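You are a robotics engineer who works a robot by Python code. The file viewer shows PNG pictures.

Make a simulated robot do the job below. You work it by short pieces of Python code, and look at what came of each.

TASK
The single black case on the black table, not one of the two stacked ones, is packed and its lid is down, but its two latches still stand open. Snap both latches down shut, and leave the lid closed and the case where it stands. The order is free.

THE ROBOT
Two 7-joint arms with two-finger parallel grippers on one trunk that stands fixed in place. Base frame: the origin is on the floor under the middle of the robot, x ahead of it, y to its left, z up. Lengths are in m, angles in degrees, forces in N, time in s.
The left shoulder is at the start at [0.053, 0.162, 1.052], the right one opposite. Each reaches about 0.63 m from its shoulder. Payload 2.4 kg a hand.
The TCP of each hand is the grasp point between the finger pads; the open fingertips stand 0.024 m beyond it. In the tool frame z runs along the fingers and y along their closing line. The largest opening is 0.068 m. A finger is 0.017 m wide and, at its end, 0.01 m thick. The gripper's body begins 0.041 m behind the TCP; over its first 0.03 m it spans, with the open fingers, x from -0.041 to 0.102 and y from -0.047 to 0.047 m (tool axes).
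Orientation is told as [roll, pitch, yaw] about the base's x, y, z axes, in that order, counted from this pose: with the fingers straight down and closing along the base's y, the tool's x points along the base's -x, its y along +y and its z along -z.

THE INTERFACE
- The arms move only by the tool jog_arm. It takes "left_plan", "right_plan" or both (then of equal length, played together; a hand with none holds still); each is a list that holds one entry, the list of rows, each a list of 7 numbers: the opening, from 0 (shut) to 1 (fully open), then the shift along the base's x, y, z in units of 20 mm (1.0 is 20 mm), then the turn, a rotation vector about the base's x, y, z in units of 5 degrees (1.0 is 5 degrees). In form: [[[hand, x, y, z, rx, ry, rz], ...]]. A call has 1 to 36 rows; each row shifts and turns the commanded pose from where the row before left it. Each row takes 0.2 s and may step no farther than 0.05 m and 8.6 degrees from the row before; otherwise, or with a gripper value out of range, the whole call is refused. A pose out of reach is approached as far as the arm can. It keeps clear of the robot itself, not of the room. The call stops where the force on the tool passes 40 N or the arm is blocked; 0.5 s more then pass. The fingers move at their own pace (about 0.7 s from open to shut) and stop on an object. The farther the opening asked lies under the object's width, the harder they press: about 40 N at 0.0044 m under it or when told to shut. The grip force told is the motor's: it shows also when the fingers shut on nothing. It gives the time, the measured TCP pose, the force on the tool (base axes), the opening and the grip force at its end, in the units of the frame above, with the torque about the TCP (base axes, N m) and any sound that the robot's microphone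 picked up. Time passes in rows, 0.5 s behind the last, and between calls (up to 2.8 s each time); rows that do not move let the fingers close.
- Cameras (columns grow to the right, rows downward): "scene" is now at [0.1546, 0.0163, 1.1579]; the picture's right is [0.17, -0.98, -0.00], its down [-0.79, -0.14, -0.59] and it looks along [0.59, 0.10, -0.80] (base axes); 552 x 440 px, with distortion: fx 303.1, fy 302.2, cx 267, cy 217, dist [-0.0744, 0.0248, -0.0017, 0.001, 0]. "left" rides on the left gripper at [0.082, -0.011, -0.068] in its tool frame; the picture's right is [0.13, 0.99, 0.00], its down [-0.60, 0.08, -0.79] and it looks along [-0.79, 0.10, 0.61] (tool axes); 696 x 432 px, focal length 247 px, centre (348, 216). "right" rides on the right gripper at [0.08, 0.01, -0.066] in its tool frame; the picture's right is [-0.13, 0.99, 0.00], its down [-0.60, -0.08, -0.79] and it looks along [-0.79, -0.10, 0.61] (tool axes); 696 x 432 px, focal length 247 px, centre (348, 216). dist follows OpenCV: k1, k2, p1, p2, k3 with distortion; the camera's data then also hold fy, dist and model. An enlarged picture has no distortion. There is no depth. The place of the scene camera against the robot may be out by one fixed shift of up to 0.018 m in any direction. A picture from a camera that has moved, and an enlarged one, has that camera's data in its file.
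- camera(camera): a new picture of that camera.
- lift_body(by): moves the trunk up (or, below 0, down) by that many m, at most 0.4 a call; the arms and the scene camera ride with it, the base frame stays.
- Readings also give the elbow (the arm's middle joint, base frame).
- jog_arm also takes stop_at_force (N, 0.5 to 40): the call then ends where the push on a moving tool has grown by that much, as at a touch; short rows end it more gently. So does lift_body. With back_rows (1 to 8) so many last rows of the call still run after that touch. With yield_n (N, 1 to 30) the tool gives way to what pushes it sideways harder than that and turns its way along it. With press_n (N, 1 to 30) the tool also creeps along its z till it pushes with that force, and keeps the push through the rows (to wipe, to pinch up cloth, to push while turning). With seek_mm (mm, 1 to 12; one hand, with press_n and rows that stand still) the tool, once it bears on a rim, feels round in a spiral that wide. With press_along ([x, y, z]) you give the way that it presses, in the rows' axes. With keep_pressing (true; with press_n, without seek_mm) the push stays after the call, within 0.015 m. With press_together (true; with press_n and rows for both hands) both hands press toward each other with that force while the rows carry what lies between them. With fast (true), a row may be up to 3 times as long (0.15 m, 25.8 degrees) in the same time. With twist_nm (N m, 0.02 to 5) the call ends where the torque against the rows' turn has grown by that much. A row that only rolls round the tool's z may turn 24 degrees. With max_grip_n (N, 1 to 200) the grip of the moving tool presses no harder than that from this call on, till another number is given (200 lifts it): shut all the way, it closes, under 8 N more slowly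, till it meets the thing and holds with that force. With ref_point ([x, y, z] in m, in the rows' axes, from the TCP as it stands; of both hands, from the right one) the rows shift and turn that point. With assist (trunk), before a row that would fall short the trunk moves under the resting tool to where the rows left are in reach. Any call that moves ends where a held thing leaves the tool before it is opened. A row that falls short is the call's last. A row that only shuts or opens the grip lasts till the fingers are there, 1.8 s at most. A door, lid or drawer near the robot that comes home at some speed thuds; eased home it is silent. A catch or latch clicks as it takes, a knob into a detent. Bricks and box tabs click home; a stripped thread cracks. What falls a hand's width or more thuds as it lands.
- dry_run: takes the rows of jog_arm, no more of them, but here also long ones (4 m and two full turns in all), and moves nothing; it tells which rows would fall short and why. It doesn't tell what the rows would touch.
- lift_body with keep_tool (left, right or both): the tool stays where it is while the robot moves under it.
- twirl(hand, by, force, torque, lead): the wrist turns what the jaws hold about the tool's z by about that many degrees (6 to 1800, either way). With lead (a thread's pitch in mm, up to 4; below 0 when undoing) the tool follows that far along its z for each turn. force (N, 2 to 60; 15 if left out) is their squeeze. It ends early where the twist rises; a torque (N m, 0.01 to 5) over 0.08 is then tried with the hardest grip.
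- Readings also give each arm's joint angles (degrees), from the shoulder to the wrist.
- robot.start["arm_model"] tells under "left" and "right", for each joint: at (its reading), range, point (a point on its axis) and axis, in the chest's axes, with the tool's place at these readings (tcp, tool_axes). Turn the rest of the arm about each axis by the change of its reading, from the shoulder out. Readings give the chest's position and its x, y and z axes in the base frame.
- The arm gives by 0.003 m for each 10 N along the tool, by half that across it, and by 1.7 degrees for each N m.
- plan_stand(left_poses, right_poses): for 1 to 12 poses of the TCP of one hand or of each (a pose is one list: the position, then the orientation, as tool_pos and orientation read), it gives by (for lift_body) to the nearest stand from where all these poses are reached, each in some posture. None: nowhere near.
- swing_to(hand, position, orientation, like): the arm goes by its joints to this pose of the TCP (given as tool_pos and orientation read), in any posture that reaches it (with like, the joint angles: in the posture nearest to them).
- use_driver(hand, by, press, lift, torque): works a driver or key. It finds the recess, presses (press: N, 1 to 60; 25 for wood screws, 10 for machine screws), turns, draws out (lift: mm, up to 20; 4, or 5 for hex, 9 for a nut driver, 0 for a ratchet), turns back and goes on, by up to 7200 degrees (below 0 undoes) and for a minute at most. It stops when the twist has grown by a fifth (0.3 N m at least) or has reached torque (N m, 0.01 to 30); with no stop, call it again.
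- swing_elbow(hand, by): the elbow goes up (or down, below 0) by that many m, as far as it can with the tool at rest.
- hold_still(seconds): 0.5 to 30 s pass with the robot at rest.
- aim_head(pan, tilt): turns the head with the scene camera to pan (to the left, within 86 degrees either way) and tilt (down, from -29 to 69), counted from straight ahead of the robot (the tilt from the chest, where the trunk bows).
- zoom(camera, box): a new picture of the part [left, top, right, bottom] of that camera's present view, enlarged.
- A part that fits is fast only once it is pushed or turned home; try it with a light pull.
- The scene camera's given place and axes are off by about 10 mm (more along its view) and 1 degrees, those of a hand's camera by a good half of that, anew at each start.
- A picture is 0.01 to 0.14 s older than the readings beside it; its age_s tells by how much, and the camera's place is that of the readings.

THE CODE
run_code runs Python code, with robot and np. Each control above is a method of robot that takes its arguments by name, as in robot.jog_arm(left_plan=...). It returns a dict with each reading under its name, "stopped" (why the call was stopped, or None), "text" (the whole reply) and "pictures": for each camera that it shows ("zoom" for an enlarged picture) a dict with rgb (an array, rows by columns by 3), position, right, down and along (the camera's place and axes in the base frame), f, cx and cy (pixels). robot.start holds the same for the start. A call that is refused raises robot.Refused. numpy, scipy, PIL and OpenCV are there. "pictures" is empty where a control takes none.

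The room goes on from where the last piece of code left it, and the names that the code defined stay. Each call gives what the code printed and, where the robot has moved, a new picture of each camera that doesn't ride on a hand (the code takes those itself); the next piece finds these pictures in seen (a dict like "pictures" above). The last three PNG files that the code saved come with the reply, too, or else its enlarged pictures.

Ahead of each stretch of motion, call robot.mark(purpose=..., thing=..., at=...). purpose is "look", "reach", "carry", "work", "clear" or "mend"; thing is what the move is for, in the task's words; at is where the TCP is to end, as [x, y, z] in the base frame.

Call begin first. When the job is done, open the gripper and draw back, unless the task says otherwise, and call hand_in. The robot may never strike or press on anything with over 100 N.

Request:
begin()

```text
The code runs in /workdir/runs/start0.
time_s: 0.0
left_tool_pos: [0.3828, 0.1447, 1.0475]
left_orientation: [-0.1, 0.0, 0.0]
left_contact_force: [-0.5, 0.1, -0.7]
left_wrist_torque: [0.02, -0.02, 0.03]
left_finger_gap: 0.068
left_grasp_force: 0.0
left_joint angles: [114.1, 39.2, -74.4, 90.2, 103.8, -115.3, 55.8]
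left_elbow: [0.2474, 0.2927, 1.1158]
right_tool_pos: [0.4256, -0.1569, 1.0339]
right_orientation: [0.0, 0.0, 0.1]
right_contact_force: [-0.7, -0.5, -0.4]
right_wrist_torque: [-0.01, 0.03, -0.01]
right_finger_gap: 0.0683
right_grasp_force: 0.0
right_joint angles: [110.1, 34.2, -72.9, 76.0, -85.5, 115.4, -135.7]
right_elbow: [0.2574, -0.2752, 1.1069]
trunk travel left (down, up): [-0.267, 0.582]
chest position: [0.0387, 0.0004, 1.0548]
chest axes: [[0.99, 0.0, -0.1408], [0.0, 1.0, -0.0001], [0.1408, 0.0001, 0.99]]
head pan, tilt: [10.0, 53.2]
at 0 s; pictures: scene
```

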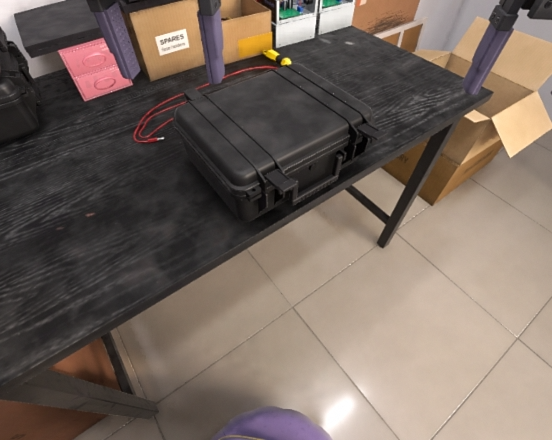

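```python
import json
from PIL import Image
print({k:(v if k not in('pictures','text') else '') for k,v in robot.start.items()})
s=robot.start['pictures']['scene']
print({k:v for k,v in s.items() if k!='rgb'})
z1=robot.zoom(camera='scene',box=[160,50,400,240])
z2=robot.zoom(camera='scene',box=[240,150,330,222])
z3=robot.zoom(camera='scene',box=[315,105,405,177])
for z in (z1,z2,z3):
    p=z['pictures']['zoom']; print({k:v for k,v in p.items() if k!='rgb'}, p['rgb'].shape)
```

```text
{'stopped': None, 'text': '', 'time_s': 0.0, 'left_tool_pos': [0.3828, 0.1447, 1.0475], 'left_orientation': [-0.1, 0.0, 0.0], 'left_contact_force': [-0.5, 0.1, -0.7], 'left_wrist_torque': [0.02, -0.02, 0.03], 'left_finger_gap': 0.068, 'left_grasp_force': 0.0, 'left_joint angles': [114.1, 39.2, -74.4, 90.2, 103.8, -115.3, 55.8], 'left_elbow': [0.2474, 0.2927, 1.1158], 'right_tool_pos': [0.4256, -0.1569, 1.0339], 'right_orientation': [0.0, 0.0, 0.1], 'right_contact_force': [-0.7, -0.5, -0.4], 'right_wrist_torque': [-0.01, 0.03, -0.01], 'right_finger_gap': 0.0683, 'right_grasp_force': 0.0, 'right_joint angles': [110.1, 34.2, -72.9, 76.0, -85.5, 115.4, -135.7], 'right_elbow': [0.2574, -0.2752, 1.1069], 'trunk travel left (down, up)': [-0.267, 0.582], 'chest position': [0.0387, 0.0004, 1.0548], 'chest axes': [[0.99, 0.0, -0.1408], [0.0, 1.0, -0.0001], [0.1408, 0.0001, 0.99]], 'head pan, tilt': [10.0, 53.2], 'pictures': '', 'arm_model': {'left': {'at': [114.12, 39.24, -74.37, 90.17, 103.81, -115.31, 55.81], 'range': [[-66.0, 170.0], [-23.0, 147.0], [-147.0, 147.0], [2.0, 144.0], [-164.0, 164.0], [-115.0, 115.0], [-172.0, 172.0]], 'point': [[0.0138, 0.101, -0.0003], [0.0138, 0.1622, -0.0003], [0.0644, 0.2076, 0.0227], [0.194, 0.294, 0.0895], [0.2437, 0.2576, 0.133], [0.3098, 0.1454, 0.2075], [0.3178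, 0.1454, 0.1531]], 'axis': [[0.0, -1.0, -0.0001], [-0.4141, 0.0, 0.9102], [-0.705, -0.6326, -0.3207], [0.5539, -0.2086, -0.806], [-0.4409, 0.7478, -0.4964], [-0.8181, -0.5623, -0.1206], [-0.1454, -0.0006, 0.9894]], 'slides': [False, False, False, False, False, False, False], 'tcp': [0.334, 0.1455, 0.0433], 'tool_axes': [[-0.9894, -0.0005, -0.1454], [-0.0006, 1.0, 0.0005], [0.1454, 0.0006, -0.9894]]}, 'right': {'at': [110.08, 34.21, -72.88, 76.0, -85.52, 115.43, -135.7], 'range': [[-66.0, 170.0], [-23.0, 147.0], [-147.0, 147.0], [2.0, 144.0], [-164.0, 164.0], [-115.0, 115.0], [-172.0, 172.0]], 'point': [[0.0138, -0.1012, -0.0003], [0.0138, -0.1623, -0.0003], [0.0694, -0.2026, 0.0204], [0.2097, -0.2761, 0.0809], [0.2675, -0.2508, 0.122], [0.3541, -0.1561, 0.2], [0.3621, -0.1561, 0.1455]], 'axis': [[0.0, -1.0, -0.0001], [0.3489, 0.0, -0.9372], [0.775, -0.5623, 0.2885], [-0.4886, -0.2435, 0.8379], [0.5765, 0.6308, 0.5194], [-0.6912, 0.7155, -0.1018], [0.146, 0.0003, -0.9893]], 'slides': [False, False, False, False, False, False, False], 'tcp': [0.3783, -0.1561, 0.0357], 'tool_axes': [[-0.9893, -0.0003, -0.146], [-0.0004, 1.0, 0.0003], [0.146, 0.0003, -0.9893]]}}}
{'position': array([0.1546, 0.0163, 1.1579]), 'right': array([ 0.1735, -0.9848, -0.001 ]), 'down': array([-0.7918, -0.1389, -0.5948]), 'along': array([ 0.5856,  0.104 , -0.8039]), 'f': 303.1, 'cx': 267.0, 'cy': 217.0, 'fy': 302.2, 'dist': array([-0.0744,  0.0248, -0.0017,  0.001 ,  0.    ]), 'model': 'radial', 'age_s': 0.038}
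{'position': array([0.1546, 0.0163, 1.1579]), 'right': array([ 0.1735, -0.9848, -0.001 ]), 'down': array([-0.7918, -0.1389, -0.5948]), 'along': array([ 0.5856,  0.104 , -0.8039]), 'f': 677.1, 'cx': 246.1, 'cy': 387.6, 'age_s': 0.038} (443, 552, 3)
{'position': array([0.1546, 0.0163, 1.1579]), 'right': array([ 0.1735, -0.9848, -0.001 ]), 'down': array([-0.7918, -0.1389, -0.5948]), 'along': array([ 0.5856,  0.104 , -0.8039]), 'f': 1848.6, 'cx': 165.5, 'cy': 411.9, 'age_s': 0.038} (443, 552, 3)
{'position': array([0.1546, 0.0163, 1.1579]), 'right': array([ 0.1735, -0.9848, -0.001 ]), 'down': array([-0.7918, -0.1389, -0.5948]), 'along': array([ 0.5856,  0.104 , -0.8039]), 'f': 1803.1, 'cx': -286.0, 'cy': 681.6, 'age_s': 0.038} (443, 552, 3)
at 0 s; pictures: 002_zoom.png, 003_zoom.png, 004_zoom.png
```

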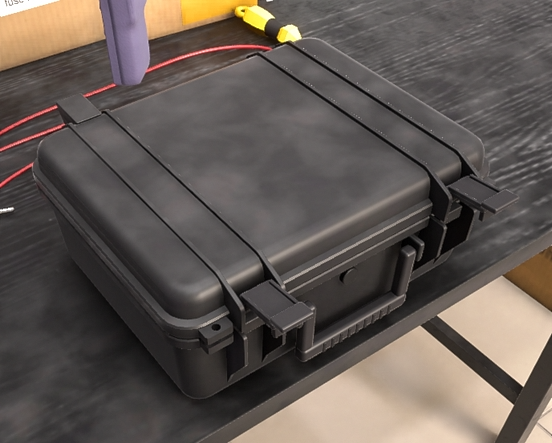

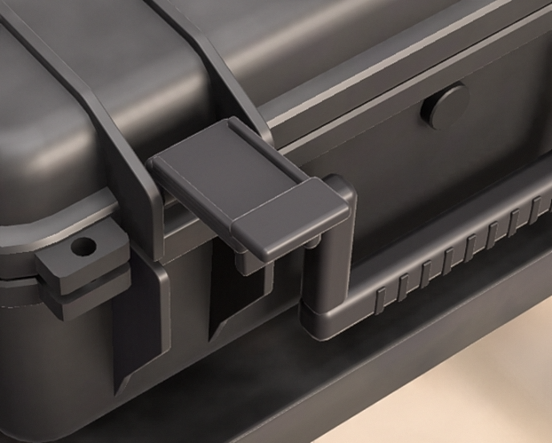

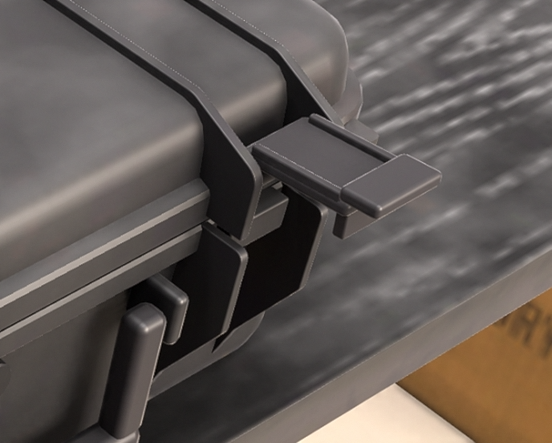

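```python
Z1=z1['pictures']['zoom'];Z2=z2['pictures']['zoom'];Z3=z3['pictures']['zoom']
L0=robot.camera(camera='left')['pictures']['left']
R0=robot.camera(camera='right')['pictures']['right']
for n,p in (('L0',L0),('R0',R0)):
    print({k:v for k,v in p.items() if k!='rgb'})
    Image.fromarray(p['rgb']).resize((1392,864),Image.LANCZOS).save(n+'.png')
```

```text
{'position': array([0.3002, 0.134 , 1.1165]), 'right': array([-0.129 ,  0.9917,  0.0011]), 'down': array([0.6046, 0.0778, 0.7927]), 'along': array([ 0.7861,  0.1029, -0.6096]), 'f': 247.2, 'cx': 348.0, 'cy': 216.0, 'age_s': 0.021}
{'position': array([ 0.3448, -0.1467,  1.0981]), 'right': array([0.1281, 0.9918, 0.0011]), 'down': array([ 0.6057, -0.0791,  0.7918]), 'along': array([ 0.7853, -0.1007, -0.6108]), 'f': 247.2, 'cx': 348.0, 'cy': 216.0, 'age_s': 0.037}
at 0 s; pictures: L0.png, R0.png
```

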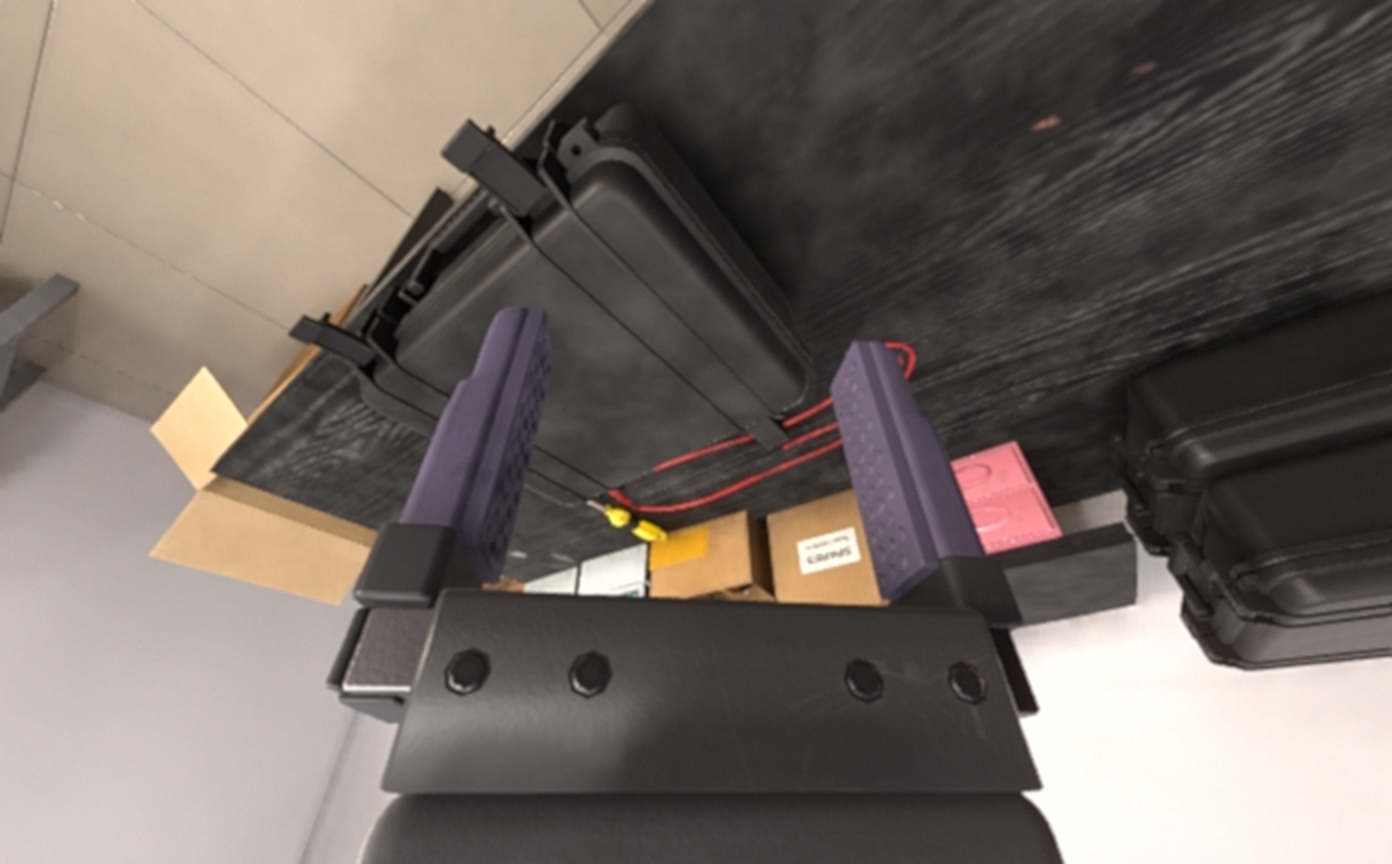

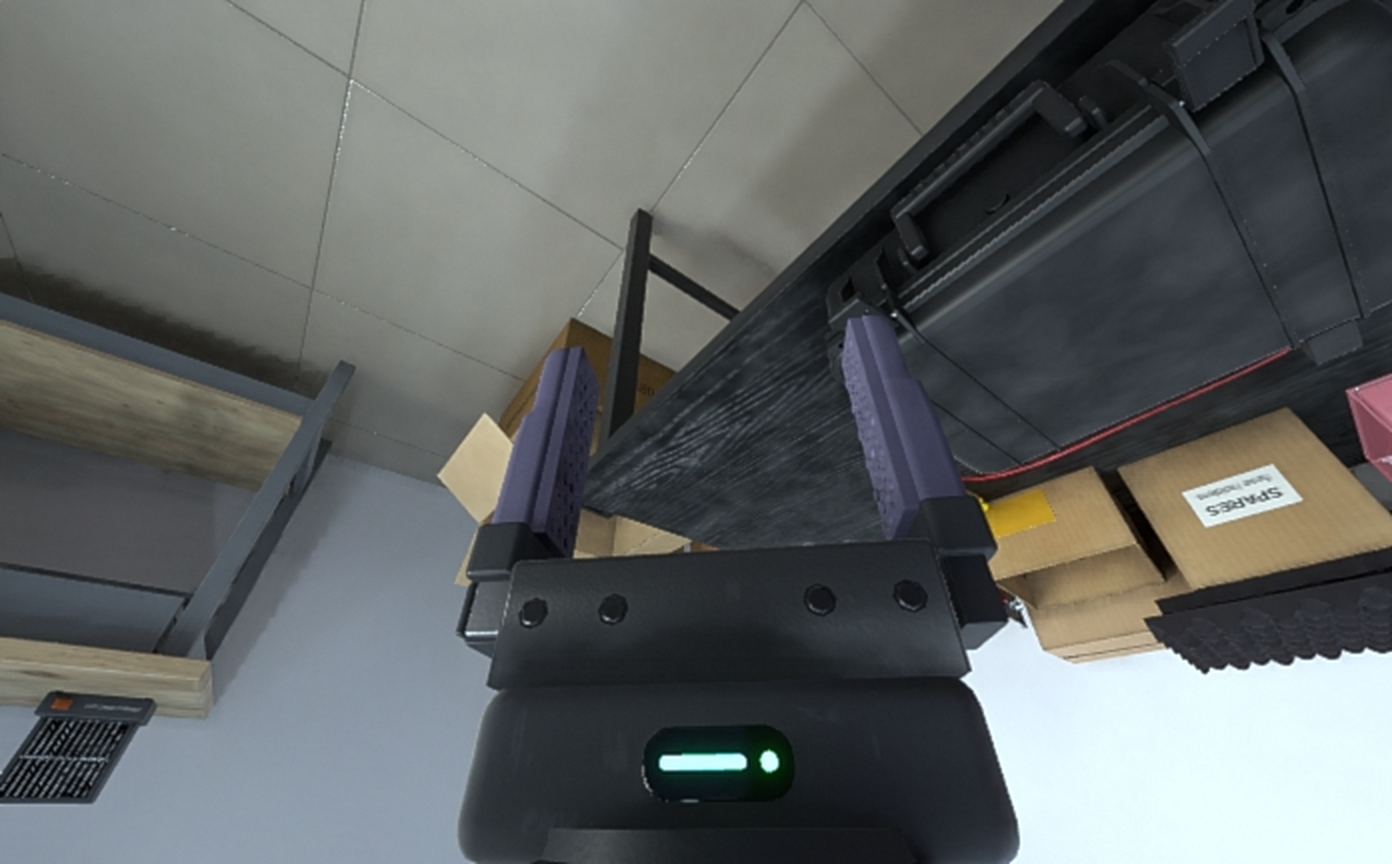

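```python
def zoom(cam,box,name,gain=1.0,gamma=0.7):
    p=robot.zoom(camera=cam,box=box)['pictures']['zoom']
    im=np.clip((p['rgb']/255.)**gamma*gain,0,1)
    Image.fromarray((im*255).astype(np.uint8)).save(name+'.png')
    print(name,p['rgb'].shape,p['f'],p['cx'],p['cy'])
    return p
LZ1=zoom('left',[205,45,325,120],'LZ1')
LZ2=zoom('left',[125,125,245,200],'LZ2')
RZ1=zoom('right',[560,0,680,75],'RZ1')
```

```text
LZ1 (432, 696, 3) 1423.7 826.1 985.0
LZ2 (432, 696, 3) 1423.7 1286.9 524.2
RZ1 (432, 696, 3) 1423.7 -1218.7 1244.2
at 0 s; pictures: LZ1.png, LZ2.png, RZ1.png
```

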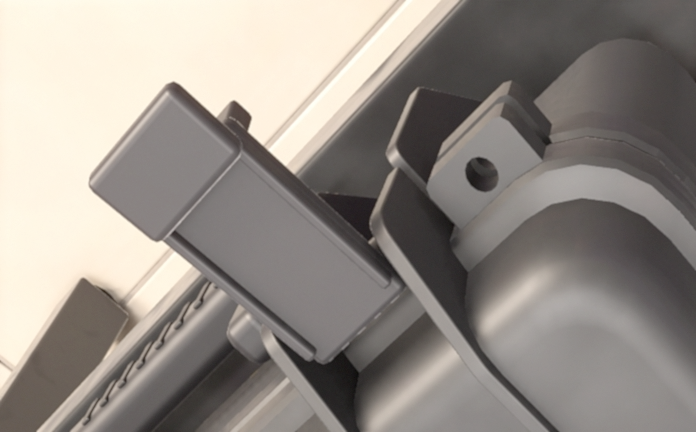

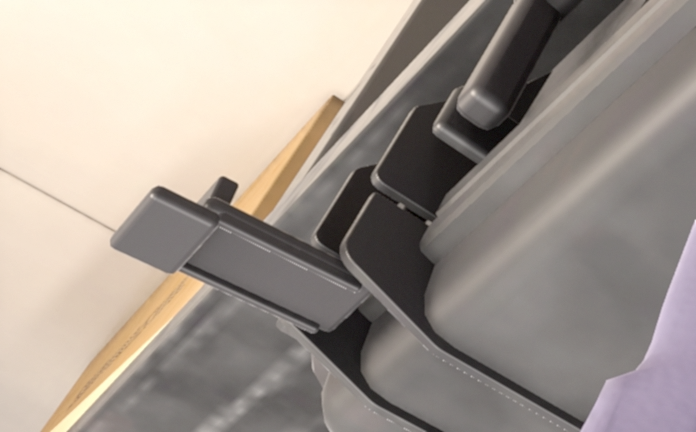

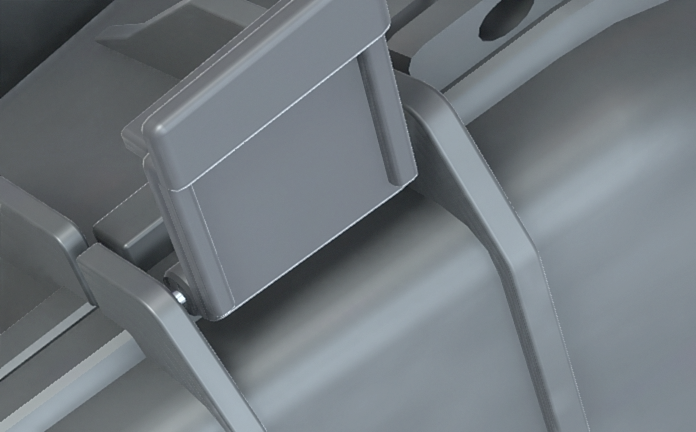

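```python
def ray(p,uv):
    d=p['along']+p['right']*(uv[0]-p['cx'])/p['f']+p['down']*(uv[1]-p['cy'])/p.get('fy',p['f'])
    return np.array(p['position']),d/np.linalg.norm(d)
def tri(obs):
    A=np.zeros((3,3));b=np.zeros(3);rs=[ray(p,uv) for p,uv in obs]
    for o,d in rs:
        M=np.eye(3)-np.outer(d,d);A+=M;b+=M@o
    X=np.linalg.solve(A,b)
    return X,[round(float(np.linalg.norm(np.cross(X-o,d)))*1000,1) for o,d in rs]
def proj(p,X):
    v=np.array(X)-p['position'];z=v@p['along']
    return np.array([p['cx']+p['f']*(v@p['right'])/z,p['cy']+p.get('fy',p['f'])*(v@p['down'])/z])
np.set_printoptions(precision=4,suppress=True)
F={
'A_tipL':[(Z2,(265,255)),(LZ1,(173,86))],
'A_tipR':[(Z2,(348,208)),(LZ1,(92,183)),(RZ1,(155,128))],
'A_padL':[(Z2,(232,223)),(LZ1,(240,143)),(RZ1,(388,28))],
'A_padR':[(Z2,(315,178)),(LZ1,(160,239)),(RZ1,(175,190))],
'A_rootL':[(Z2,(150,160)),(LZ1,(402,287)),(RZ1,(416,176))],
'A_rootR':[(Z2,(235,117)),(LZ1,(322,362)),(RZ1,(215,319))],
'hole':[(Z2,(84,246)),(LZ1,(481,174)),(RZ1,(507,17))],
'B_tipL':[(Z3,(378,210)),(LZ2,(158,189))],
'B_tipR':[(Z3,(441,174)),(LZ2,(112,241))],
'B_padL':[(Z3,(342,189)),(LZ2,(219,219))],
'B_padR':[(Z3,(404,154)),(LZ2,(173,272))],
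'B_rootL':[(Z3,(253,146)),(LZ2,(366,290))],
'B_rootR':[(Z3,(315,114)),(LZ2,(322,332))],
}
for k,o in F.items():
    print(k,*tri(o), ('LR',tri(o[1:]),'SL',tri(o[:2])) if len(o)==3 else '')
```

```text
A_tipL [0.406  0.0421 0.8684] [2.9, 2.9] 
A_tipR [0.4247 0.0257 0.8666] [1.7, 3.2, 1.6] ('LR', (array([0.4246, 0.0262, 0.8651]), [2.3, 2.3]), 'SL', (array([0.422 , 0.0262, 0.869 ]), [2.3, 2.3]))
A_padL [0.4174 0.05   0.8644] [2.5, 4.4, 2.2] ('LR', (array([0.4171, 0.0511, 0.8623]), [3.2, 3.2]), 'SL', (array([0.4138, 0.0505, 0.8679]), [3.2, 3.2]))
A_padR [0.4334 0.0339 0.865 ] [1.9, 3.1, 1.3] ('LR', (array([0.4333, 0.0347, 0.8634]), [2.1, 2.1]), 'SL', (array([0.4311, 0.0344, 0.8672]), [2.4, 2.4]))
A_rootL [0.4398 0.0723 0.8575] [2.4, 2.8, 0.6] ('LR', (array([0.4397, 0.0737, 0.8556]), [1.3, 1.3]), 'SL', (array([0.4394, 0.0722, 0.8575]), [2.6, 2.6]))
A_rootR [0.4558 0.0557 0.8581] [2.6, 2.7, 0.3] ('LR', (array([0.4557, 0.0571, 0.8561]), [1.0, 1.0]), 'SL', (array([0.4563, 0.0555, 0.8572]), [2.6, 2.6]))
hole [0.4264 0.0852 0.8411] [2.3, 3.5, 1.6] ('LR', (array([0.4262, 0.0866, 0.8392]), [2.3, 2.3]), 'SL', (array([0.4243, 0.0851, 0.8429]), [2.8, 2.8]))
B_tipL [ 0.5283 -0.0805  0.8739] [0.9, 0.9] 
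B_tipR [ 0.5432 -0.0959  0.8755] [0.6, 0.6] 
B_padL [ 0.537  -0.0726  0.8724] [0.9, 0.9] 
B_padR [ 0.5526 -0.0882  0.8738] [0.2, 0.2] 
B_rootL [ 0.5617 -0.0533  0.865 ] [0.1, 0.1] 
B_rootR [ 0.5779 -0.0693  0.8652] [0.2, 0.2]
at 0 s; pictures: none, as the robot has not moved
```

```python
RZ2=zoom('right',[400,100,520,175],'RZ2',gamma=0.6)
LZ3=zoom('left',[330,160,450,235],'LZ3')
RZ3=zoom('right',[576,120,696,195],'RZ3')
```

```text
RZ2 (432, 696, 3) 1423.7 -297.1 668.2
LZ3 (432, 696, 3) 1423.7 106.1 322.6
RZ3 (432, 696, 3) 1423.7 -1308.5 553.0
at 0 s; pictures: RZ2.png, LZ3.png, RZ3.png
```

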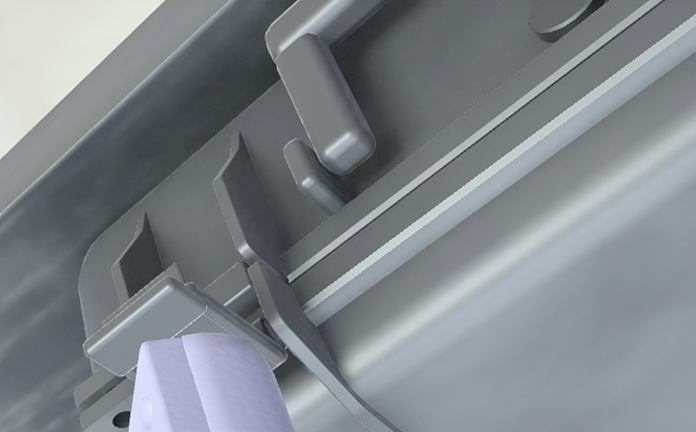

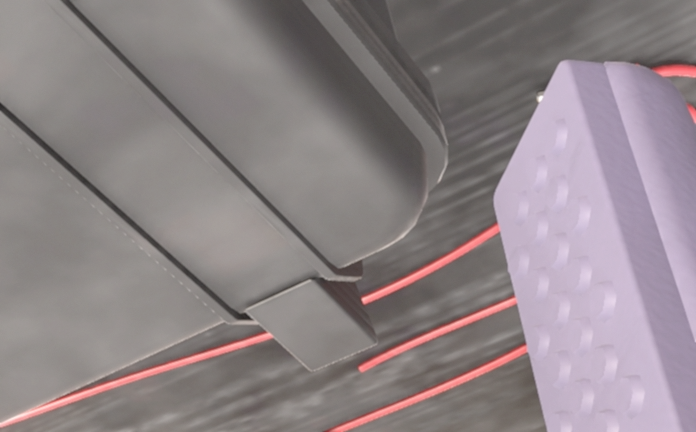

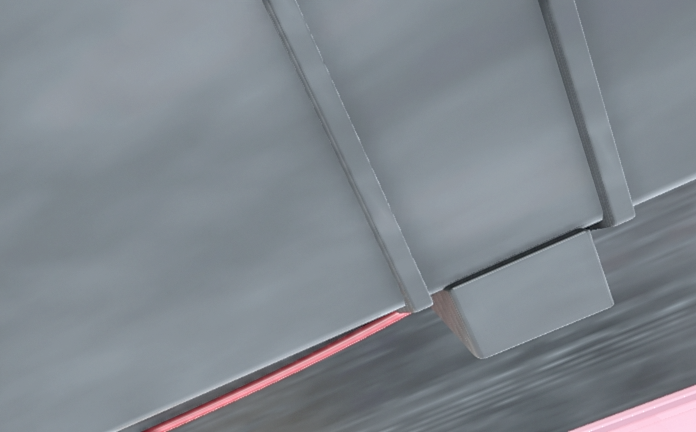

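```python
Z4=zoom('scene',[160,60,250,132],'Z4')
Z5=zoom('scene',[90,30,180,102],'Z5')
Z6=zoom('scene',[430,50,520,122],'Z6')
```

```text
Z4 (443, 552, 3) 1774.3 647.8 944.3
Z5 (443, 552, 3) 1712.6 1048.5 1104.1
Z6 (443, 552, 3) 1697.0 -934.3 984.9
at 0 s; pictures: Z4.png, Z5.png, Z6.png
```

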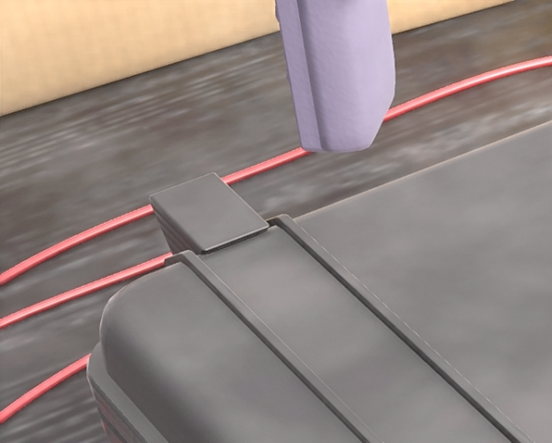

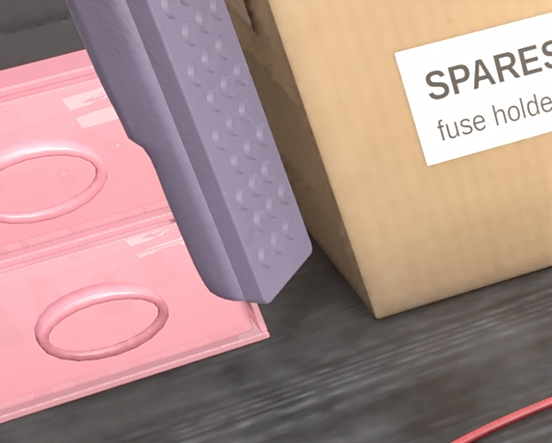

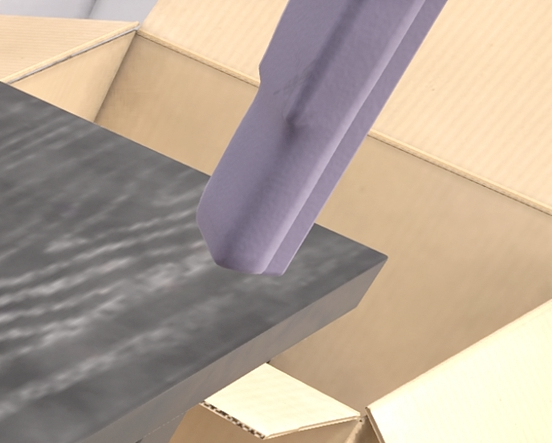

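```python
from scipy.optimize import least_squares
from scipy.spatial.transform import Rotation as Ro
for p in (Z1,Z2,Z3,Z4,Z5,Z6): p['cam']=0
for p in (L0,LZ1,LZ2,LZ3): p['cam']=1
for p in (R0,RZ1,RZ2,RZ3): p['cam']=2
F['B_tipL'].append((RZ2,(171,281)));F['B_tipR'].append((RZ2,(87,347)))
F.update({
'H_bl':[(Z4,(150,197)),(LZ3,(376,344)),(RZ3,(612,304))],
'H_br':[(Z4,(215,172)),(LZ3,(312,371)),(RZ3,(481,358))],
'H_fl':[(Z4,(203,251)),(LZ3,(314,279)),(RZ3,(588,231))],
'H_fr':[(Z4,(269,226)),(LZ3,(246,309)),(RZ3,(451,291))],
'Tc':[(Z6,(388,257)),(L0,(106,235))],
'S1':[(Z5,(395,51)),(L0,(430,280.5)),(R0,(651.5,250.5))],
'S2':[(Z5,(427,166)),(L0,(426,263.5)),(R0,(636.5,232))],
'Bx':[(Z5,(377,318)),(R0,(643.5,203.5))],
})
def corr(p,C):
    c=C[p['cam']];M=np.array([p['right'],p['down'],p['along']]).T
    M2=M@Ro.from_rotvec(c[3:]).as_matrix()
    q=dict(p);q['position']=p['position']+M@c[:3];q['right'],q['down'],q['along']=M2.T
    return q
known=[(Z5,(290,277),np.array([0.3828,0.1447+0.034,1.0475-0.024]),8)]
def BA(F,known,extra=None):
    keys=list(F)
    X0=np.array([tri(F[k])[0] for k in keys])
    def res(x):
        C=x[:18].reshape(3,6);yaw=x[18];X=dict(zip(keys,x[19:].reshape(-1,3)))
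        r=[]
        for i,(st,sr) in enumerate(((0.007,0.7),(0.004,0.45),(0.004,0.45))):
            r+=list(C[i,:3]/st)+list(C[i,3:]/np.radians(sr))
        for k in keys:
            for p,uv in F[k]:
                r+=list((proj(corr(p,C),X[k])-uv)/(2.5 if p['f']>500 else 0.8))
        for p,uv,P,sg in known: r+=list((proj(corr(p,C),P)-uv)/sg)
        m=np.array([np.cos(yaw),np.sin(yaw),0]);t=np.array([-m[1],m[0],0])
        for a,b in (('A_rootL','A_rootR'),('A_rootL','B_rootL'),('A_rootR','B_rootR'),('A_tipL','A_tipR'),('B_tipL','B_tipR'),('A_padL','A_padR'),('B_padL','B_padR'),('H_bl','H_br'),('H_fl','H_fr')):
            r+=[(X[a]-X[b])[2]/0.0004,(X[a]-X[b])@m/0.0004]
        r+=[((X['H_fl']+X['H_fr'])/2-(X['A_rootL']+X['A_rootR'])/2)@t/0.0005,(X['Tc']-X['Bx'])[2]/0.001]
        if extra: r+=extra(X,m,t)
        return np.array(r)
    s=least_squares(res,np.r_[np.zeros(18),np.radians(44),X0.ravel()],x_scale=0.01)
    return s.x[:18].reshape(3,6),s.x[18],dict(zip(keys,s.x[19:].reshape(-1,3))),s
C,yaw,X,s=BA(F,known)
print(C[:,:3]*1000,np.degrees(C[:,3:]),np.degrees(yaw),s.cost)
m=np.array([np.cos(yaw),np.sin(yaw),0]);t=np.array([-m[1],m[0],0]);O=(X['A_rootL']+X['A_rootR'])/2
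for k,v in X.items(): print(k,v,np.round([(v-O)@m*1000,(v-O)@t*1000,(v-O)[2]*1000],1))
```

```text
[[ -5.144    3.6515   1.6787]
 [ -0.6377  -1.785   10.9736]
 [ -2.008    2.7888 -11.2238]] [[ 0.2706 -0.3904  0.5292]
 [ 0.481   0.4245 -0.2786]
 [-0.3802 -0.0027 -0.2278]] 45.45096029962958 22.231146280217637
A_tipL [0.4076 0.0477 0.8653] [-42.3  11.5   6.8]
A_tipR [0.4238 0.0318 0.8653] [-42.3 -11.1   6.9]
A_padL [0.4158 0.0559 0.8643] [-30.7  11.4   5.8]
A_padR [0.4322 0.04   0.8642] [-30.6 -11.4   5.8]
A_rootL [0.4372 0.0779 0.8586] [-0.  11.6  0.1]
A_rootR [0.4538 0.0616 0.8584] [  0.  -11.6  -0.1]
hole [0.4239 0.0901 0.8429] [ -0.7  29.7 -15.6]
B_tipL [ 0.5328 -0.0758  0.8661] [ -42.5 -164.3    7.7]
B_tipR [ 0.5488 -0.0917  0.8663] [ -42.6 -186.9    7.8]
B_padL [ 0.5408 -0.0673  0.8652] [ -30.8 -164.1    6.7]
B_padR [ 0.5577 -0.0838  0.8652] [ -30.7 -187.7    6.8]
B_rootL [ 0.5646 -0.0475  0.8586] [  -0.1 -167.2    0.1]
B_rootR [ 0.581  -0.0636  0.8584] [  -0.  -190.1   -0.1]
H_bl [0.6117 0.2536 0.8674] [247.5  10.5   8.9]
H_br [0.6268 0.2387 0.8674] [247.6 -10.7   9. ]
H_fl [0.5876 0.2294 0.8668] [213.4  10.7   8.3]
H_fr [0.6028 0.2144 0.8668] [213.4 -10.6   8.4]
Tc [ 0.9329 -0.4215  0.7465] [  -8.2 -692.  -112. ]
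S1 [0.8674 0.4228 0.8508] [547.5 -53.   -7.7]
S2 [0.8655 0.422  0.8056] [545.6 -52.2 -52.9]
Bx [0.8428 0.4566 0.7467] [ 554.4  -11.7 -111.8]
at 0 s; pictures: none, as the robot has not moved
```

```python
LZ4=zoom('left',[230,130,470,280],'LZ4');LZ4['cam']=1
RZ4=zoom('right',[235,130,475,280],'RZ4');RZ4['cam']=2
import cv2
def toolR(ori): return Ro.from_euler('xyz',ori,degrees=True).as_matrix()@np.diag([-1,1,-1])
def draw(p,pts,name,lines=(),gamma=0.7,sc=2,C_=None):
    q=corr(p,C if C_ is None else C_)
    im=(np.clip((p['rgb']/255.)**gamma,0,1)*255).astype(np.uint8);im=cv2.resize(im,None,fx=sc,fy=sc,interpolation=cv2.INTER_CUBIC)
    for P in pts:
        u=(proj(q,P)+0.5)*sc;cv2.circle(im,(int(u[0]),int(u[1])),3,(255,0,0),-1)
    for a,b in lines:
        u=(proj(q,a)+0.5)*sc;v=(proj(q,b)+0.5)*sc;cv2.line(im,(int(u[0]),int(u[1])),(int(v[0]),int(v[1])),(0,255,0),1)
    Image.fromarray(im).save(name+'.png')
st=robot.start
for h,p,nm in (('left',LZ4,'LZ4'),('right',RZ4,'RZ4')):
    Rt=toolR(st[h+'_orientation']);P=np.array(st[h+'_tool_pos'])
    draw(p,[P+Rt@np.array([a,b,0.024]) for a in(-0.007,0,0.007) for b in(-0.034,0.034)],nm)
```

```text
LZ4 (432, 696, 3) 711.8 342.2 247.7
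RZ4 (432, 696, 3) 711.8 327.8 247.7
at 0 s; pictures: LZ4.png, RZ4.png
```

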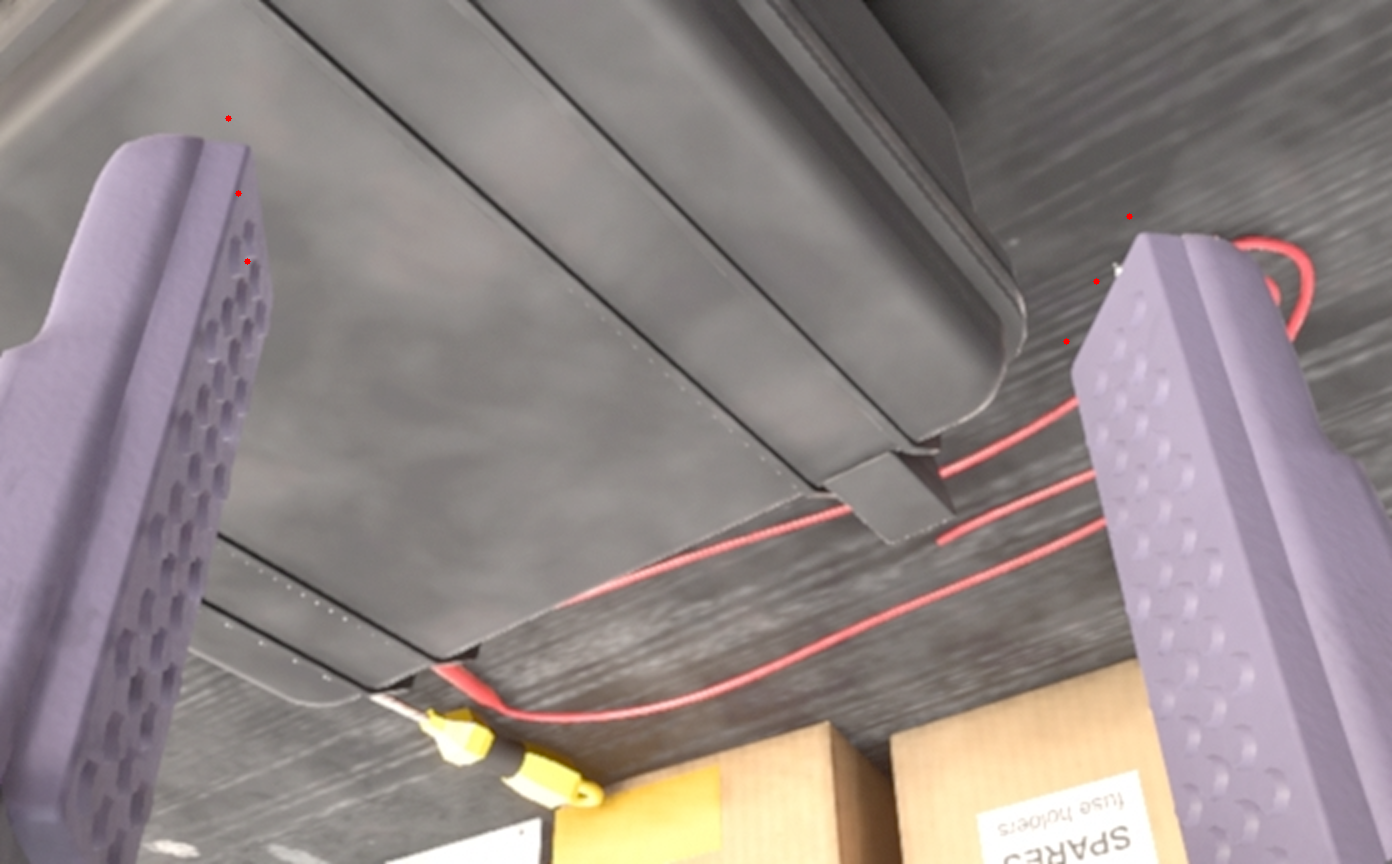

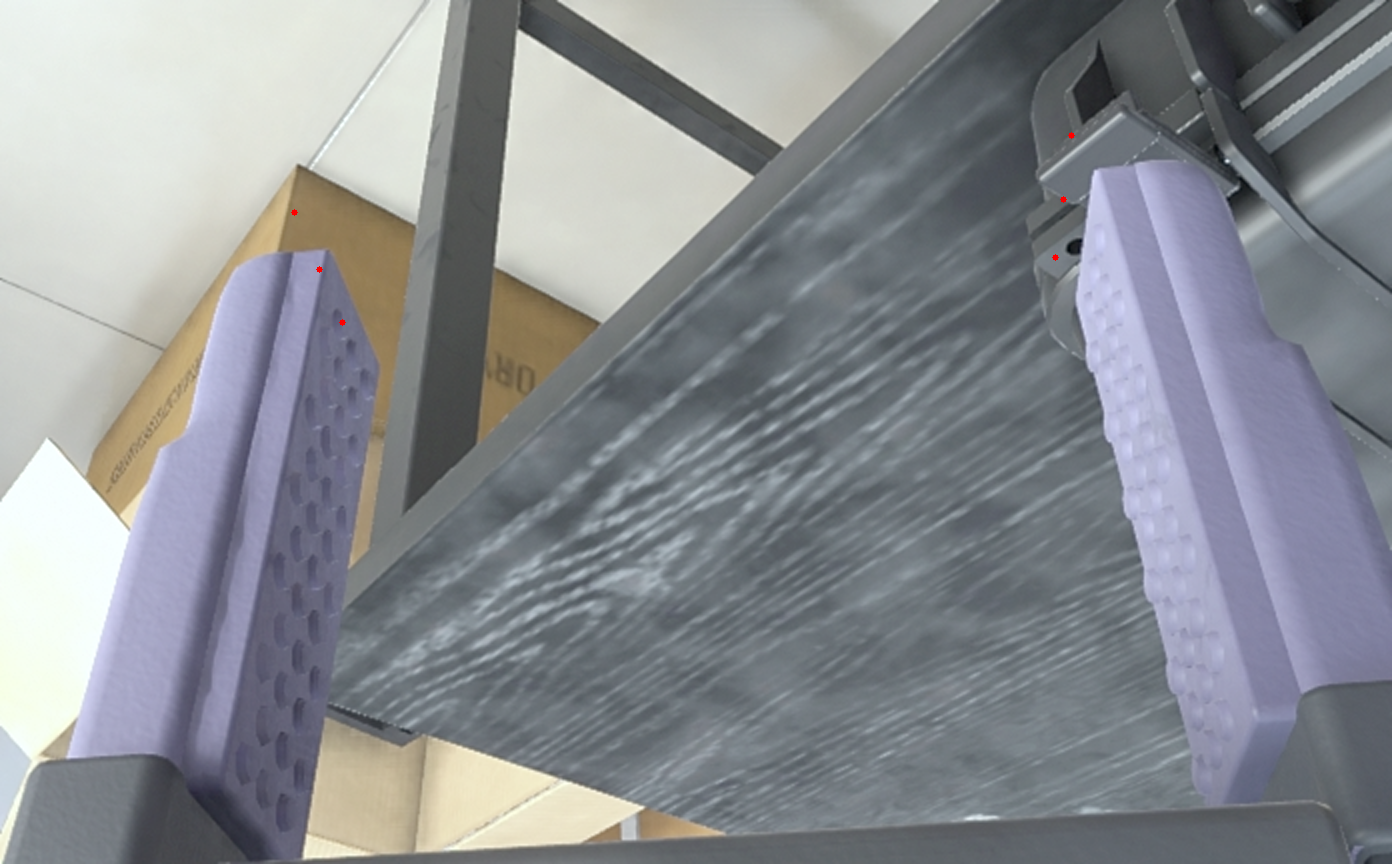

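```python
def tp(h,v): return np.array(st[h+'_tool_pos'])+toolR(st[h+'_orientation'])@np.array(v)
w=0.0073
known=[(Z5,(268,304),tp('left',[w,0.034,0.024]),4),(Z5,(312,250),tp('left',[-w,0.034,0.024]),4),
(Z4,(302,149),tp('left',[w,-0.034,0.024]),4),(Z6,(284,273),tp('right',[w,0.03415,0.024]),4),
(LZ4,(124,73),tp('left',[w,-0.034,0.024]),3),(LZ4,(136,149),tp('left',[-w,-0.034,0.024]),3),
(LZ4,(570.5,117),tp('left',[w,0.034,0.024]),3),(LZ4,(536,184.5),tp('left',[-w,0.034,0.024]),3),
(RZ4,(164,125),tp('right',[w,-0.03415,0.024]),3),(RZ4,(189.5,183),tp('right',[-w,-0.03415,0.024]),3),
(RZ4,(547,85),tp('right',[w,0.03415,0.024]),3),(RZ4,(538,149),tp('right',[-w,0.03415,0.024]),3)]
C,yaw,X,s=BA(F,known)
print(C[:,:3]*1000,np.degrees(C[:,3:]),np.degrees(yaw),s.cost)
m=np.array([np.cos(yaw),np.sin(yaw),0]);t=np.array([-m[1],m[0],0]);O=(X['A_rootL']+X['A_rootR'])/2;up=np.array([0,0,1.])
def cf(v): return np.round([(v-O)@m*1000,(v-O)@t*1000,(v-O)[2]*1000],1)
def W(a,b,c): return O+(a*m+b*t+c*up)/1000
print(O)
for k,v in X.items(): print(k,v,cf(v))
def onplane(p,uv,n,P):
    o,d=ray(corr(p,C),uv);return o+d*((P-o)@n)/(d@n)
def tric(obs): 
    v,e=tri([(corr(p,C),uv) for p,uv in obs]);return cf(v),e
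print('pin',cf(onplane(RZ1,(178,297),t,W(0,-13,0))))
print('rib bend A L',tric([(RZ1,(527,262)),(LZ1,(471,360)),(Z2,(103,128))]))
print('rib nose A L',tric([(RZ1,(440,105)),(LZ1,(375,222)),(Z2,(158,197))]))
print('rib nose A R',tric([(RZ1,(160,305)),(LZ1,(266,335)),(Z2,(268,135))]))
print('rib B L nose',tric([(RZ2,(275,318)),(LZ2,(345,252)),(Z3,(258,175))]))
print('rib B L low top',tric([(RZ2,(246,254)),(LZ2,(376,178)),(Z3,(244,253))]))
print('rib B L low bot',tric([(RZ2,(217,181)),(LZ2,(415,107)),(Z3,(226,332))]))
print('handle top B',tric([(RZ2,(345,152)),(LZ2,(481,108)),(Z3,(146,316))]))
print('hook B',tric([(RZ2,(177,264)),(LZ2,(222,178)),(Z3,(342,239))]))
print('catch B top front',cf(onplane(Z3,(288,198),t,W(0,-190,0))),cf(onplane(Z3,(281,224),t,W(0,-190,0))))
zt=X['Tc'][2]
for p,uv in ((Z3,(552,232)),(Z3,(215,442)),(Z2,(552,272)),(Z2,(225,442))): print('table edge',cf(onplane(p,uv,up,np.array([0,0,zt]))))
```

```text
[[ -6.7687   5.1775  -2.238 ]
 [ -0.911   -3.5452   8.9485]
 [ -4.197    0.0856 -14.417 ]] [[ 0.0638 -0.0287  0.9711]
 [ 0.5115 -0.0639 -0.0095]
 [-0.2223 -0.3021  0.1073]] 44.93375155349308 31.444206359485108
[0.442  0.0676 0.8586]
A_tipL [0.404  0.0458 0.8655] [-42.3  11.5   6.9]
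A_tipR [0.42   0.0298 0.8655] [-42.2 -11.2   6.9]
A_padL [0.4123 0.054  0.8644] [-30.6  11.4   5.8]
A_padR [0.4286 0.0379 0.8644] [-30.5 -11.5   5.8]
A_rootL [0.4338 0.0758 0.8587] [ 0.  11.6  0.1]
A_rootR [0.4502 0.0593 0.8585] [ -0.  -11.6  -0.1]
hole [0.4205 0.0881 0.8431] [ -0.7  29.7 -15.5]
B_tipL [ 0.5278 -0.0788  0.8665] [ -42.7 -164.2    7.9]
B_tipR [ 0.5436 -0.0948  0.8666] [ -42.8 -186.7    8. ]
B_padL [ 0.5365 -0.0708  0.865 ] [ -30.8 -164.7    6.4]
B_padR [ 0.5533 -0.0875  0.865 ] [ -30.7 -188.4    6.4]
B_rootL [ 0.5602 -0.051   0.8587] [  -0.1 -167.4    0.1]
B_rootR [ 0.5765 -0.0673  0.8585] [  -0.1 -190.4   -0.2]
H_bl [0.6092 0.2494 0.8677] [246.8  10.7   9. ]
H_br [0.6241 0.2345 0.8677] [246.8 -10.4   9.1]
H_fl [0.5851 0.2255 0.8671] [212.8  10.8   8.5]
H_fr [0.6    0.2105 0.8671] [212.8 -10.4   8.5]
Tc [ 0.9234 -0.4284  0.7468] [  -9.6 -691.1 -111.9]
S1 [0.8641 0.4149 0.8512] [544.2 -52.2  -7.4]
S2 [0.8619 0.414  0.8063] [541.9 -51.3 -52.3]
Bx [0.8402 0.4495 0.7471] [ 551.6  -10.8 -111.6]
pin [ -4.5 -13.   -4.5]
rib bend A L (array([14. , 15.5,  7.7]), [3.9, 0.9, 4.7])
rib nose A L (array([-9.3, 15.9, -0.3]), [0.8, 0.2, 0.6])
rib nose A R (array([ -8.5, -15.8,  -1.2]), [0.2, 0.2, 0.2])
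rib B L nose (array([  -8.9, -160.4,   -1.1]), [0.8, 0.6, 0.2])
rib B L low top (array([ -10.9, -160.5,  -24.6]), [0.7, 0.2, 0.5])
rib B L low bot (array([ -12. , -160.7,  -52. ]), [0.7, 0.1, 0.8])
handle top B (array([  -3.8, -135.1,  -39. ]), [0.1, 0.3, 0.2])
hook B (array([ -34.8, -165.7,   -6. ]), [0.2, 0.8, 0.9])
catch B top front [  -0.1 -190.   -27.8] [  -0.3 -190.   -36.7]
table edge [  -4.7 -343.5 -111.9]
table edge [  -7.6 -178.9 -111.9]
table edge [ -16.1 -118.7 -111.9]
table edge [  -8.7   -5.2 -111.9]
at 0 s; pictures: none, as the robot has not moved
```

```python
from scipy.spatial.transform import Slerp
YAW=np.degrees(yaw)
def Rori(o): return Ro.from_euler('xyz',o,degrees=True)
def rows_from(poses,grips):
    out=[]
    for (p0,r0),(p1,r1),g in zip(poses[:-1],poses[1:],grips):
        out.append([float(g)]+list(map(float,(p1-p0)/0.02))+list(map(float,np.degrees((r1*r0.inv()).as_rotvec())/5)))
    return out
def ease(n):
    u=np.linspace(0,1,n+1);return 0.35*u+0.65*(3*u**2-2*u**3)
def line(a,b,n):
    sl=Slerp([0,1],Ro.concatenate([a[1],b[1]]))
    return [(a[0]+(b[0]-a[0])*u,sl(min(u,1))) for u in ease(n)]
AL=50.;al=np.radians(AL)
RR=Rori([0,-AL,YAW])
PIN=np.array([-4.5,-4.5])
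def tip2tcp(tip,tt):
    q=tip-24*np.array([np.sin(al),-np.cos(al)]);return W(q[0],tt,q[1])
def tip_at(phi,extra=0):
    f=np.radians(phi);a=np.array([-np.sin(f),-np.cos(f)]);n=np.array([-np.cos(f),np.sin(f)])
    s_=np.interp(phi,[0,10,20,40,70,97],[35+5.6,35+6.3,34.5+6.9,37.5,32,29.5])
    return PIN+s_*a+(6.7+7.3*abs(np.cos(f+al))-extra)*n
TB,TA=-176.5,0.
pre=tip_at(97)+np.array([0,14.])
RL=Rori([0,-20,YAW-90])
def ltcp(mm,tt,zz):
    Rt=RL.as_matrix()@np.diag([-1,1,-1]);return W(mm,tt,zz)-Rt@np.array([0.0073,0,0.024])
cur={h:(np.array(st[h+'_tool_pos']),Rori(st[h+'_orientation'])) for h in('left','right')}
Lpre=(ltcp(72,-68,7+10),RL);Rpre=(tip2tcp(pre,TB),RR)
print(Lpre[0],Rpre[0])
N=12
lp=rows_from(line(cur['left'],Lpre,N),[1]*N)
rp=rows_from(line(cur['right'],Rpre,N),np.clip(1-np.arange(1,N+1)/7,0,1))
print(np.abs(np.array(rp)).max(0))
print(robot.dry_run(left_plan=[lp],right_plan=[rp])['text'])
seq=[Rpre]+[(tip2tcp(tip_at(f),TB),RR) for f in(97,70,40,20,0)]+[(tip2tcp(np.array([-60,-10.]),TB),RR),(tip2tcp(pre,TA),RR)]+[(tip2tcp(tip_at(f),TA),RR) for f in(97,70,40,20,0)]
r2=rows_from(seq,[0]*20)
l2=[[1,0,0,-0.8,0,0,0]]+[[1,0,0,0,0,0,0]]*(len(r2)-1)
d=robot.dry_run(left_plan=[lp+l2],right_plan=[rp+r2]);print(d)
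```

```text
[0.5401 0.0712 0.9007] [ 0.5309 -0.0931  0.8999]
[0.8571 0.5772 0.3497 0.7349 0.4303 1.0379 0.9189]
right hand would fall short: row 10, 11, 12 (row 10: joint 7 at its end (1 is at the shoulder); short by 0.013 m and 5.0 degrees; another posture of the arm reaches the last pose; with assist the robot looks for a place from which the rows are in reach)
{'stopped': None, 'text': 'right hand would fall short: row 10, 11, 12, 13, 14, 15, 16, 17, 18 (row 10: joint 7 at its end (1 is at the shoulder); short by 0.013 m and 5.0 degrees; another posture of the arm reaches the last pose; with assist the robot looks for a place from which the rows are in reach)', 'right hand would fall short': 'row 10, 11, 12, 13, 14, 15, 16, 17, 18 (row 10: joint 7 at its end (1 is at the shoulder); short by 0.013 m and 5.0 degrees; another posture of the arm reaches the last pose; with assist the robot looks for a place from which the rows are in reach)', 'pictures': {}}
at 0 s; pictures: scene
```

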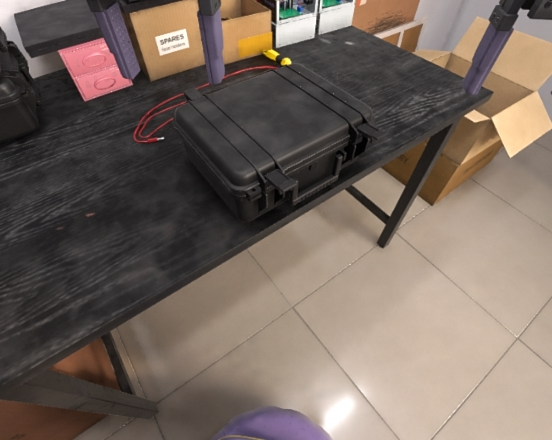

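```python
AM=st['arm_model'];CH=np.array(st['chest axes']).T;CP=np.array(st['chest position'])
def fk(h,q):
    a=AM[h];R=np.eye(3);p=np.zeros(3);pts=[]
    for i in range(7):
        pt=np.array(a['point'][i]);pts.append(CP+CH@(R@pt+p))
        Ri=Ro.from_rotvec(np.array(a['axis'][i])*np.radians(q[i]-a['at'][i])).as_matrix()
        p=p+R@(pt-Ri@pt);R=R@Ri
    return CP+CH@(R@np.array(a['tcp'])+p),CH@R@np.array(a['tool_axes']).T,pts
def ik(h,pose,q0):
    Rt=pose[1].as_matrix()@np.diag([-1,1,-1]);rg=np.array(AM[h]['range'])
    def r(q):
        p,R,_=fk(h,q);return np.r_[(p-pose[0])*1000,np.degrees(Ro.from_matrix(R@Rt.T).as_rotvec())*3,(q-q0)*0.03]
    s=least_squares(r,np.clip(q0,rg[:,0]+.1,rg[:,1]-.1),bounds=(rg[:,0],rg[:,1]));return s.x,np.linalg.norm(s.fun[:6])
for roll in (0,30,90,180):
    R_=RR*Ro.from_euler('z',-roll,degrees=True)
    path=line(cur['right'],(Rpre[0],R_),18)+[(p,R_) for p,_ in seq[1:]]
    q=np.array(AM['right']['at'])
    print('roll',roll,R_.as_euler('xyz',degrees=True),np.degrees(R_.magnitude()))
    for i,ps in enumerate(path):
        q,e=ik('right',ps,q)
        if i in(18,23,25,30): print(i,np.round(q),round(e,1),fk('right',q)[2][3])
    print(robot.dry_run(right_plan=[rows_from(path,[0]*40)])['text'])
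q=np.array(AM['left']['at'])
for ps in line(cur['left'],Lpre,12): q,e=ik('left',ps,q)
print(np.round(q),e,np.array(fk('left',q)[2]))
```

```text
roll 0 [  0.     -50.      44.9338] 66.24177303590807
18 [ 106.   39. -115.   85.  -90.   20. -172.] 16.4 [ 0.2527 -0.2938  1.0716]
23 [  98.   30. -122.   74.  -90.    9. -172.] 17.7 [ 0.2702 -0.2635  1.0412]
25 [  98.   33. -102.  116. -137.   45. -120.] 0.1 [ 0.267  -0.2707  1.0488]
30 [  86.   28. -104.  105. -150.   40. -118.] 0.0 [ 0.2699 -0.2509  1.0012]
right hand would fall short: row 14, 15, 16, 17, 18, 19, 20, 21, 22, 23, 24 (row 14: joint 7 at its end (1 is at the shoulder); short by 0.004 m and 2.0 degrees; another posture of the arm reaches the last pose; with assist the robot looks for a place from which the rows are in reach)
roll 30 [ 30.7897 -41.5608   3.0036] 52.044840759334875
18 [  77.   38.  -66.   77.  -98.   48. -163.] 0.0 [ 0.2464 -0.2893  0.9892]
23 [  75.   32.  -77.   65.  -91.   34. -172.] 1.0 [ 0.2541 -0.2661  0.9729]
25 [  70.   31.  -70.  116. -138.   63. -113.] 0.1 [ 0.2493 -0.2649  0.9603]
30 [  62.   27.  -75.  105. -147.   52. -115.] 0.0 [ 0.2384 -0.2499  0.9279]
every row is in reach
roll 90 [ 50.      -0.     -45.0662] 66.32582744736779
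18 [  76.   37.  -64.   77.  -99.   48. -103.] 0.0 [ 0.2462 -0.2886  0.9871]
23 [  69.   30.  -66.   65.  -98.   40. -114.] 0.0 [ 0.25   -0.2608  0.9573]
25 [  64.   29.  -62.  116. -139.   67.  -58.] 0.1 [ 0.2422 -0.2565  0.939 ]
30 [  56.   26.  -67.  105. -148.   55.  -61.] 0.0 [ 0.228  -0.2435  0.9098]
every row is in reach
roll 180 [   0.       50.     -135.0662] 139.4721771185863
18 [ 78.  38. -68.  77. -97.  46. -13.] 0.0 [ 0.2468 -0.2907  0.9935]
23 [ 71.  31. -69.  65. -95.  38. -24.] 0.0 [ 0.2514 -0.2627  0.9625]
25 [  66.   30.  -65.  116. -138.   66.   34.] 0.1 [ 0.2448 -0.2598  0.9463]
30 [  58.   26.  -70.  105. -147.   54.   31.] 0.0 [ 0.2317 -0.246   0.916 ]
every row is in reach
[ 94.  12. -78.  40.  86. -76. -19.] 0.012562322926767917 [[0.0523 0.1014 1.0525]
 [0.0523 0.1626 1.0525]
 [0.1224 0.1777 1.0485]
 [0.2915 0.1878 1.0441]
 [0.3664 0.1788 1.0448]
 [0.4999 0.1115 1.0566]
 [0.5132 0.0981 1.0049]]
at 0 s; pictures: scene
```

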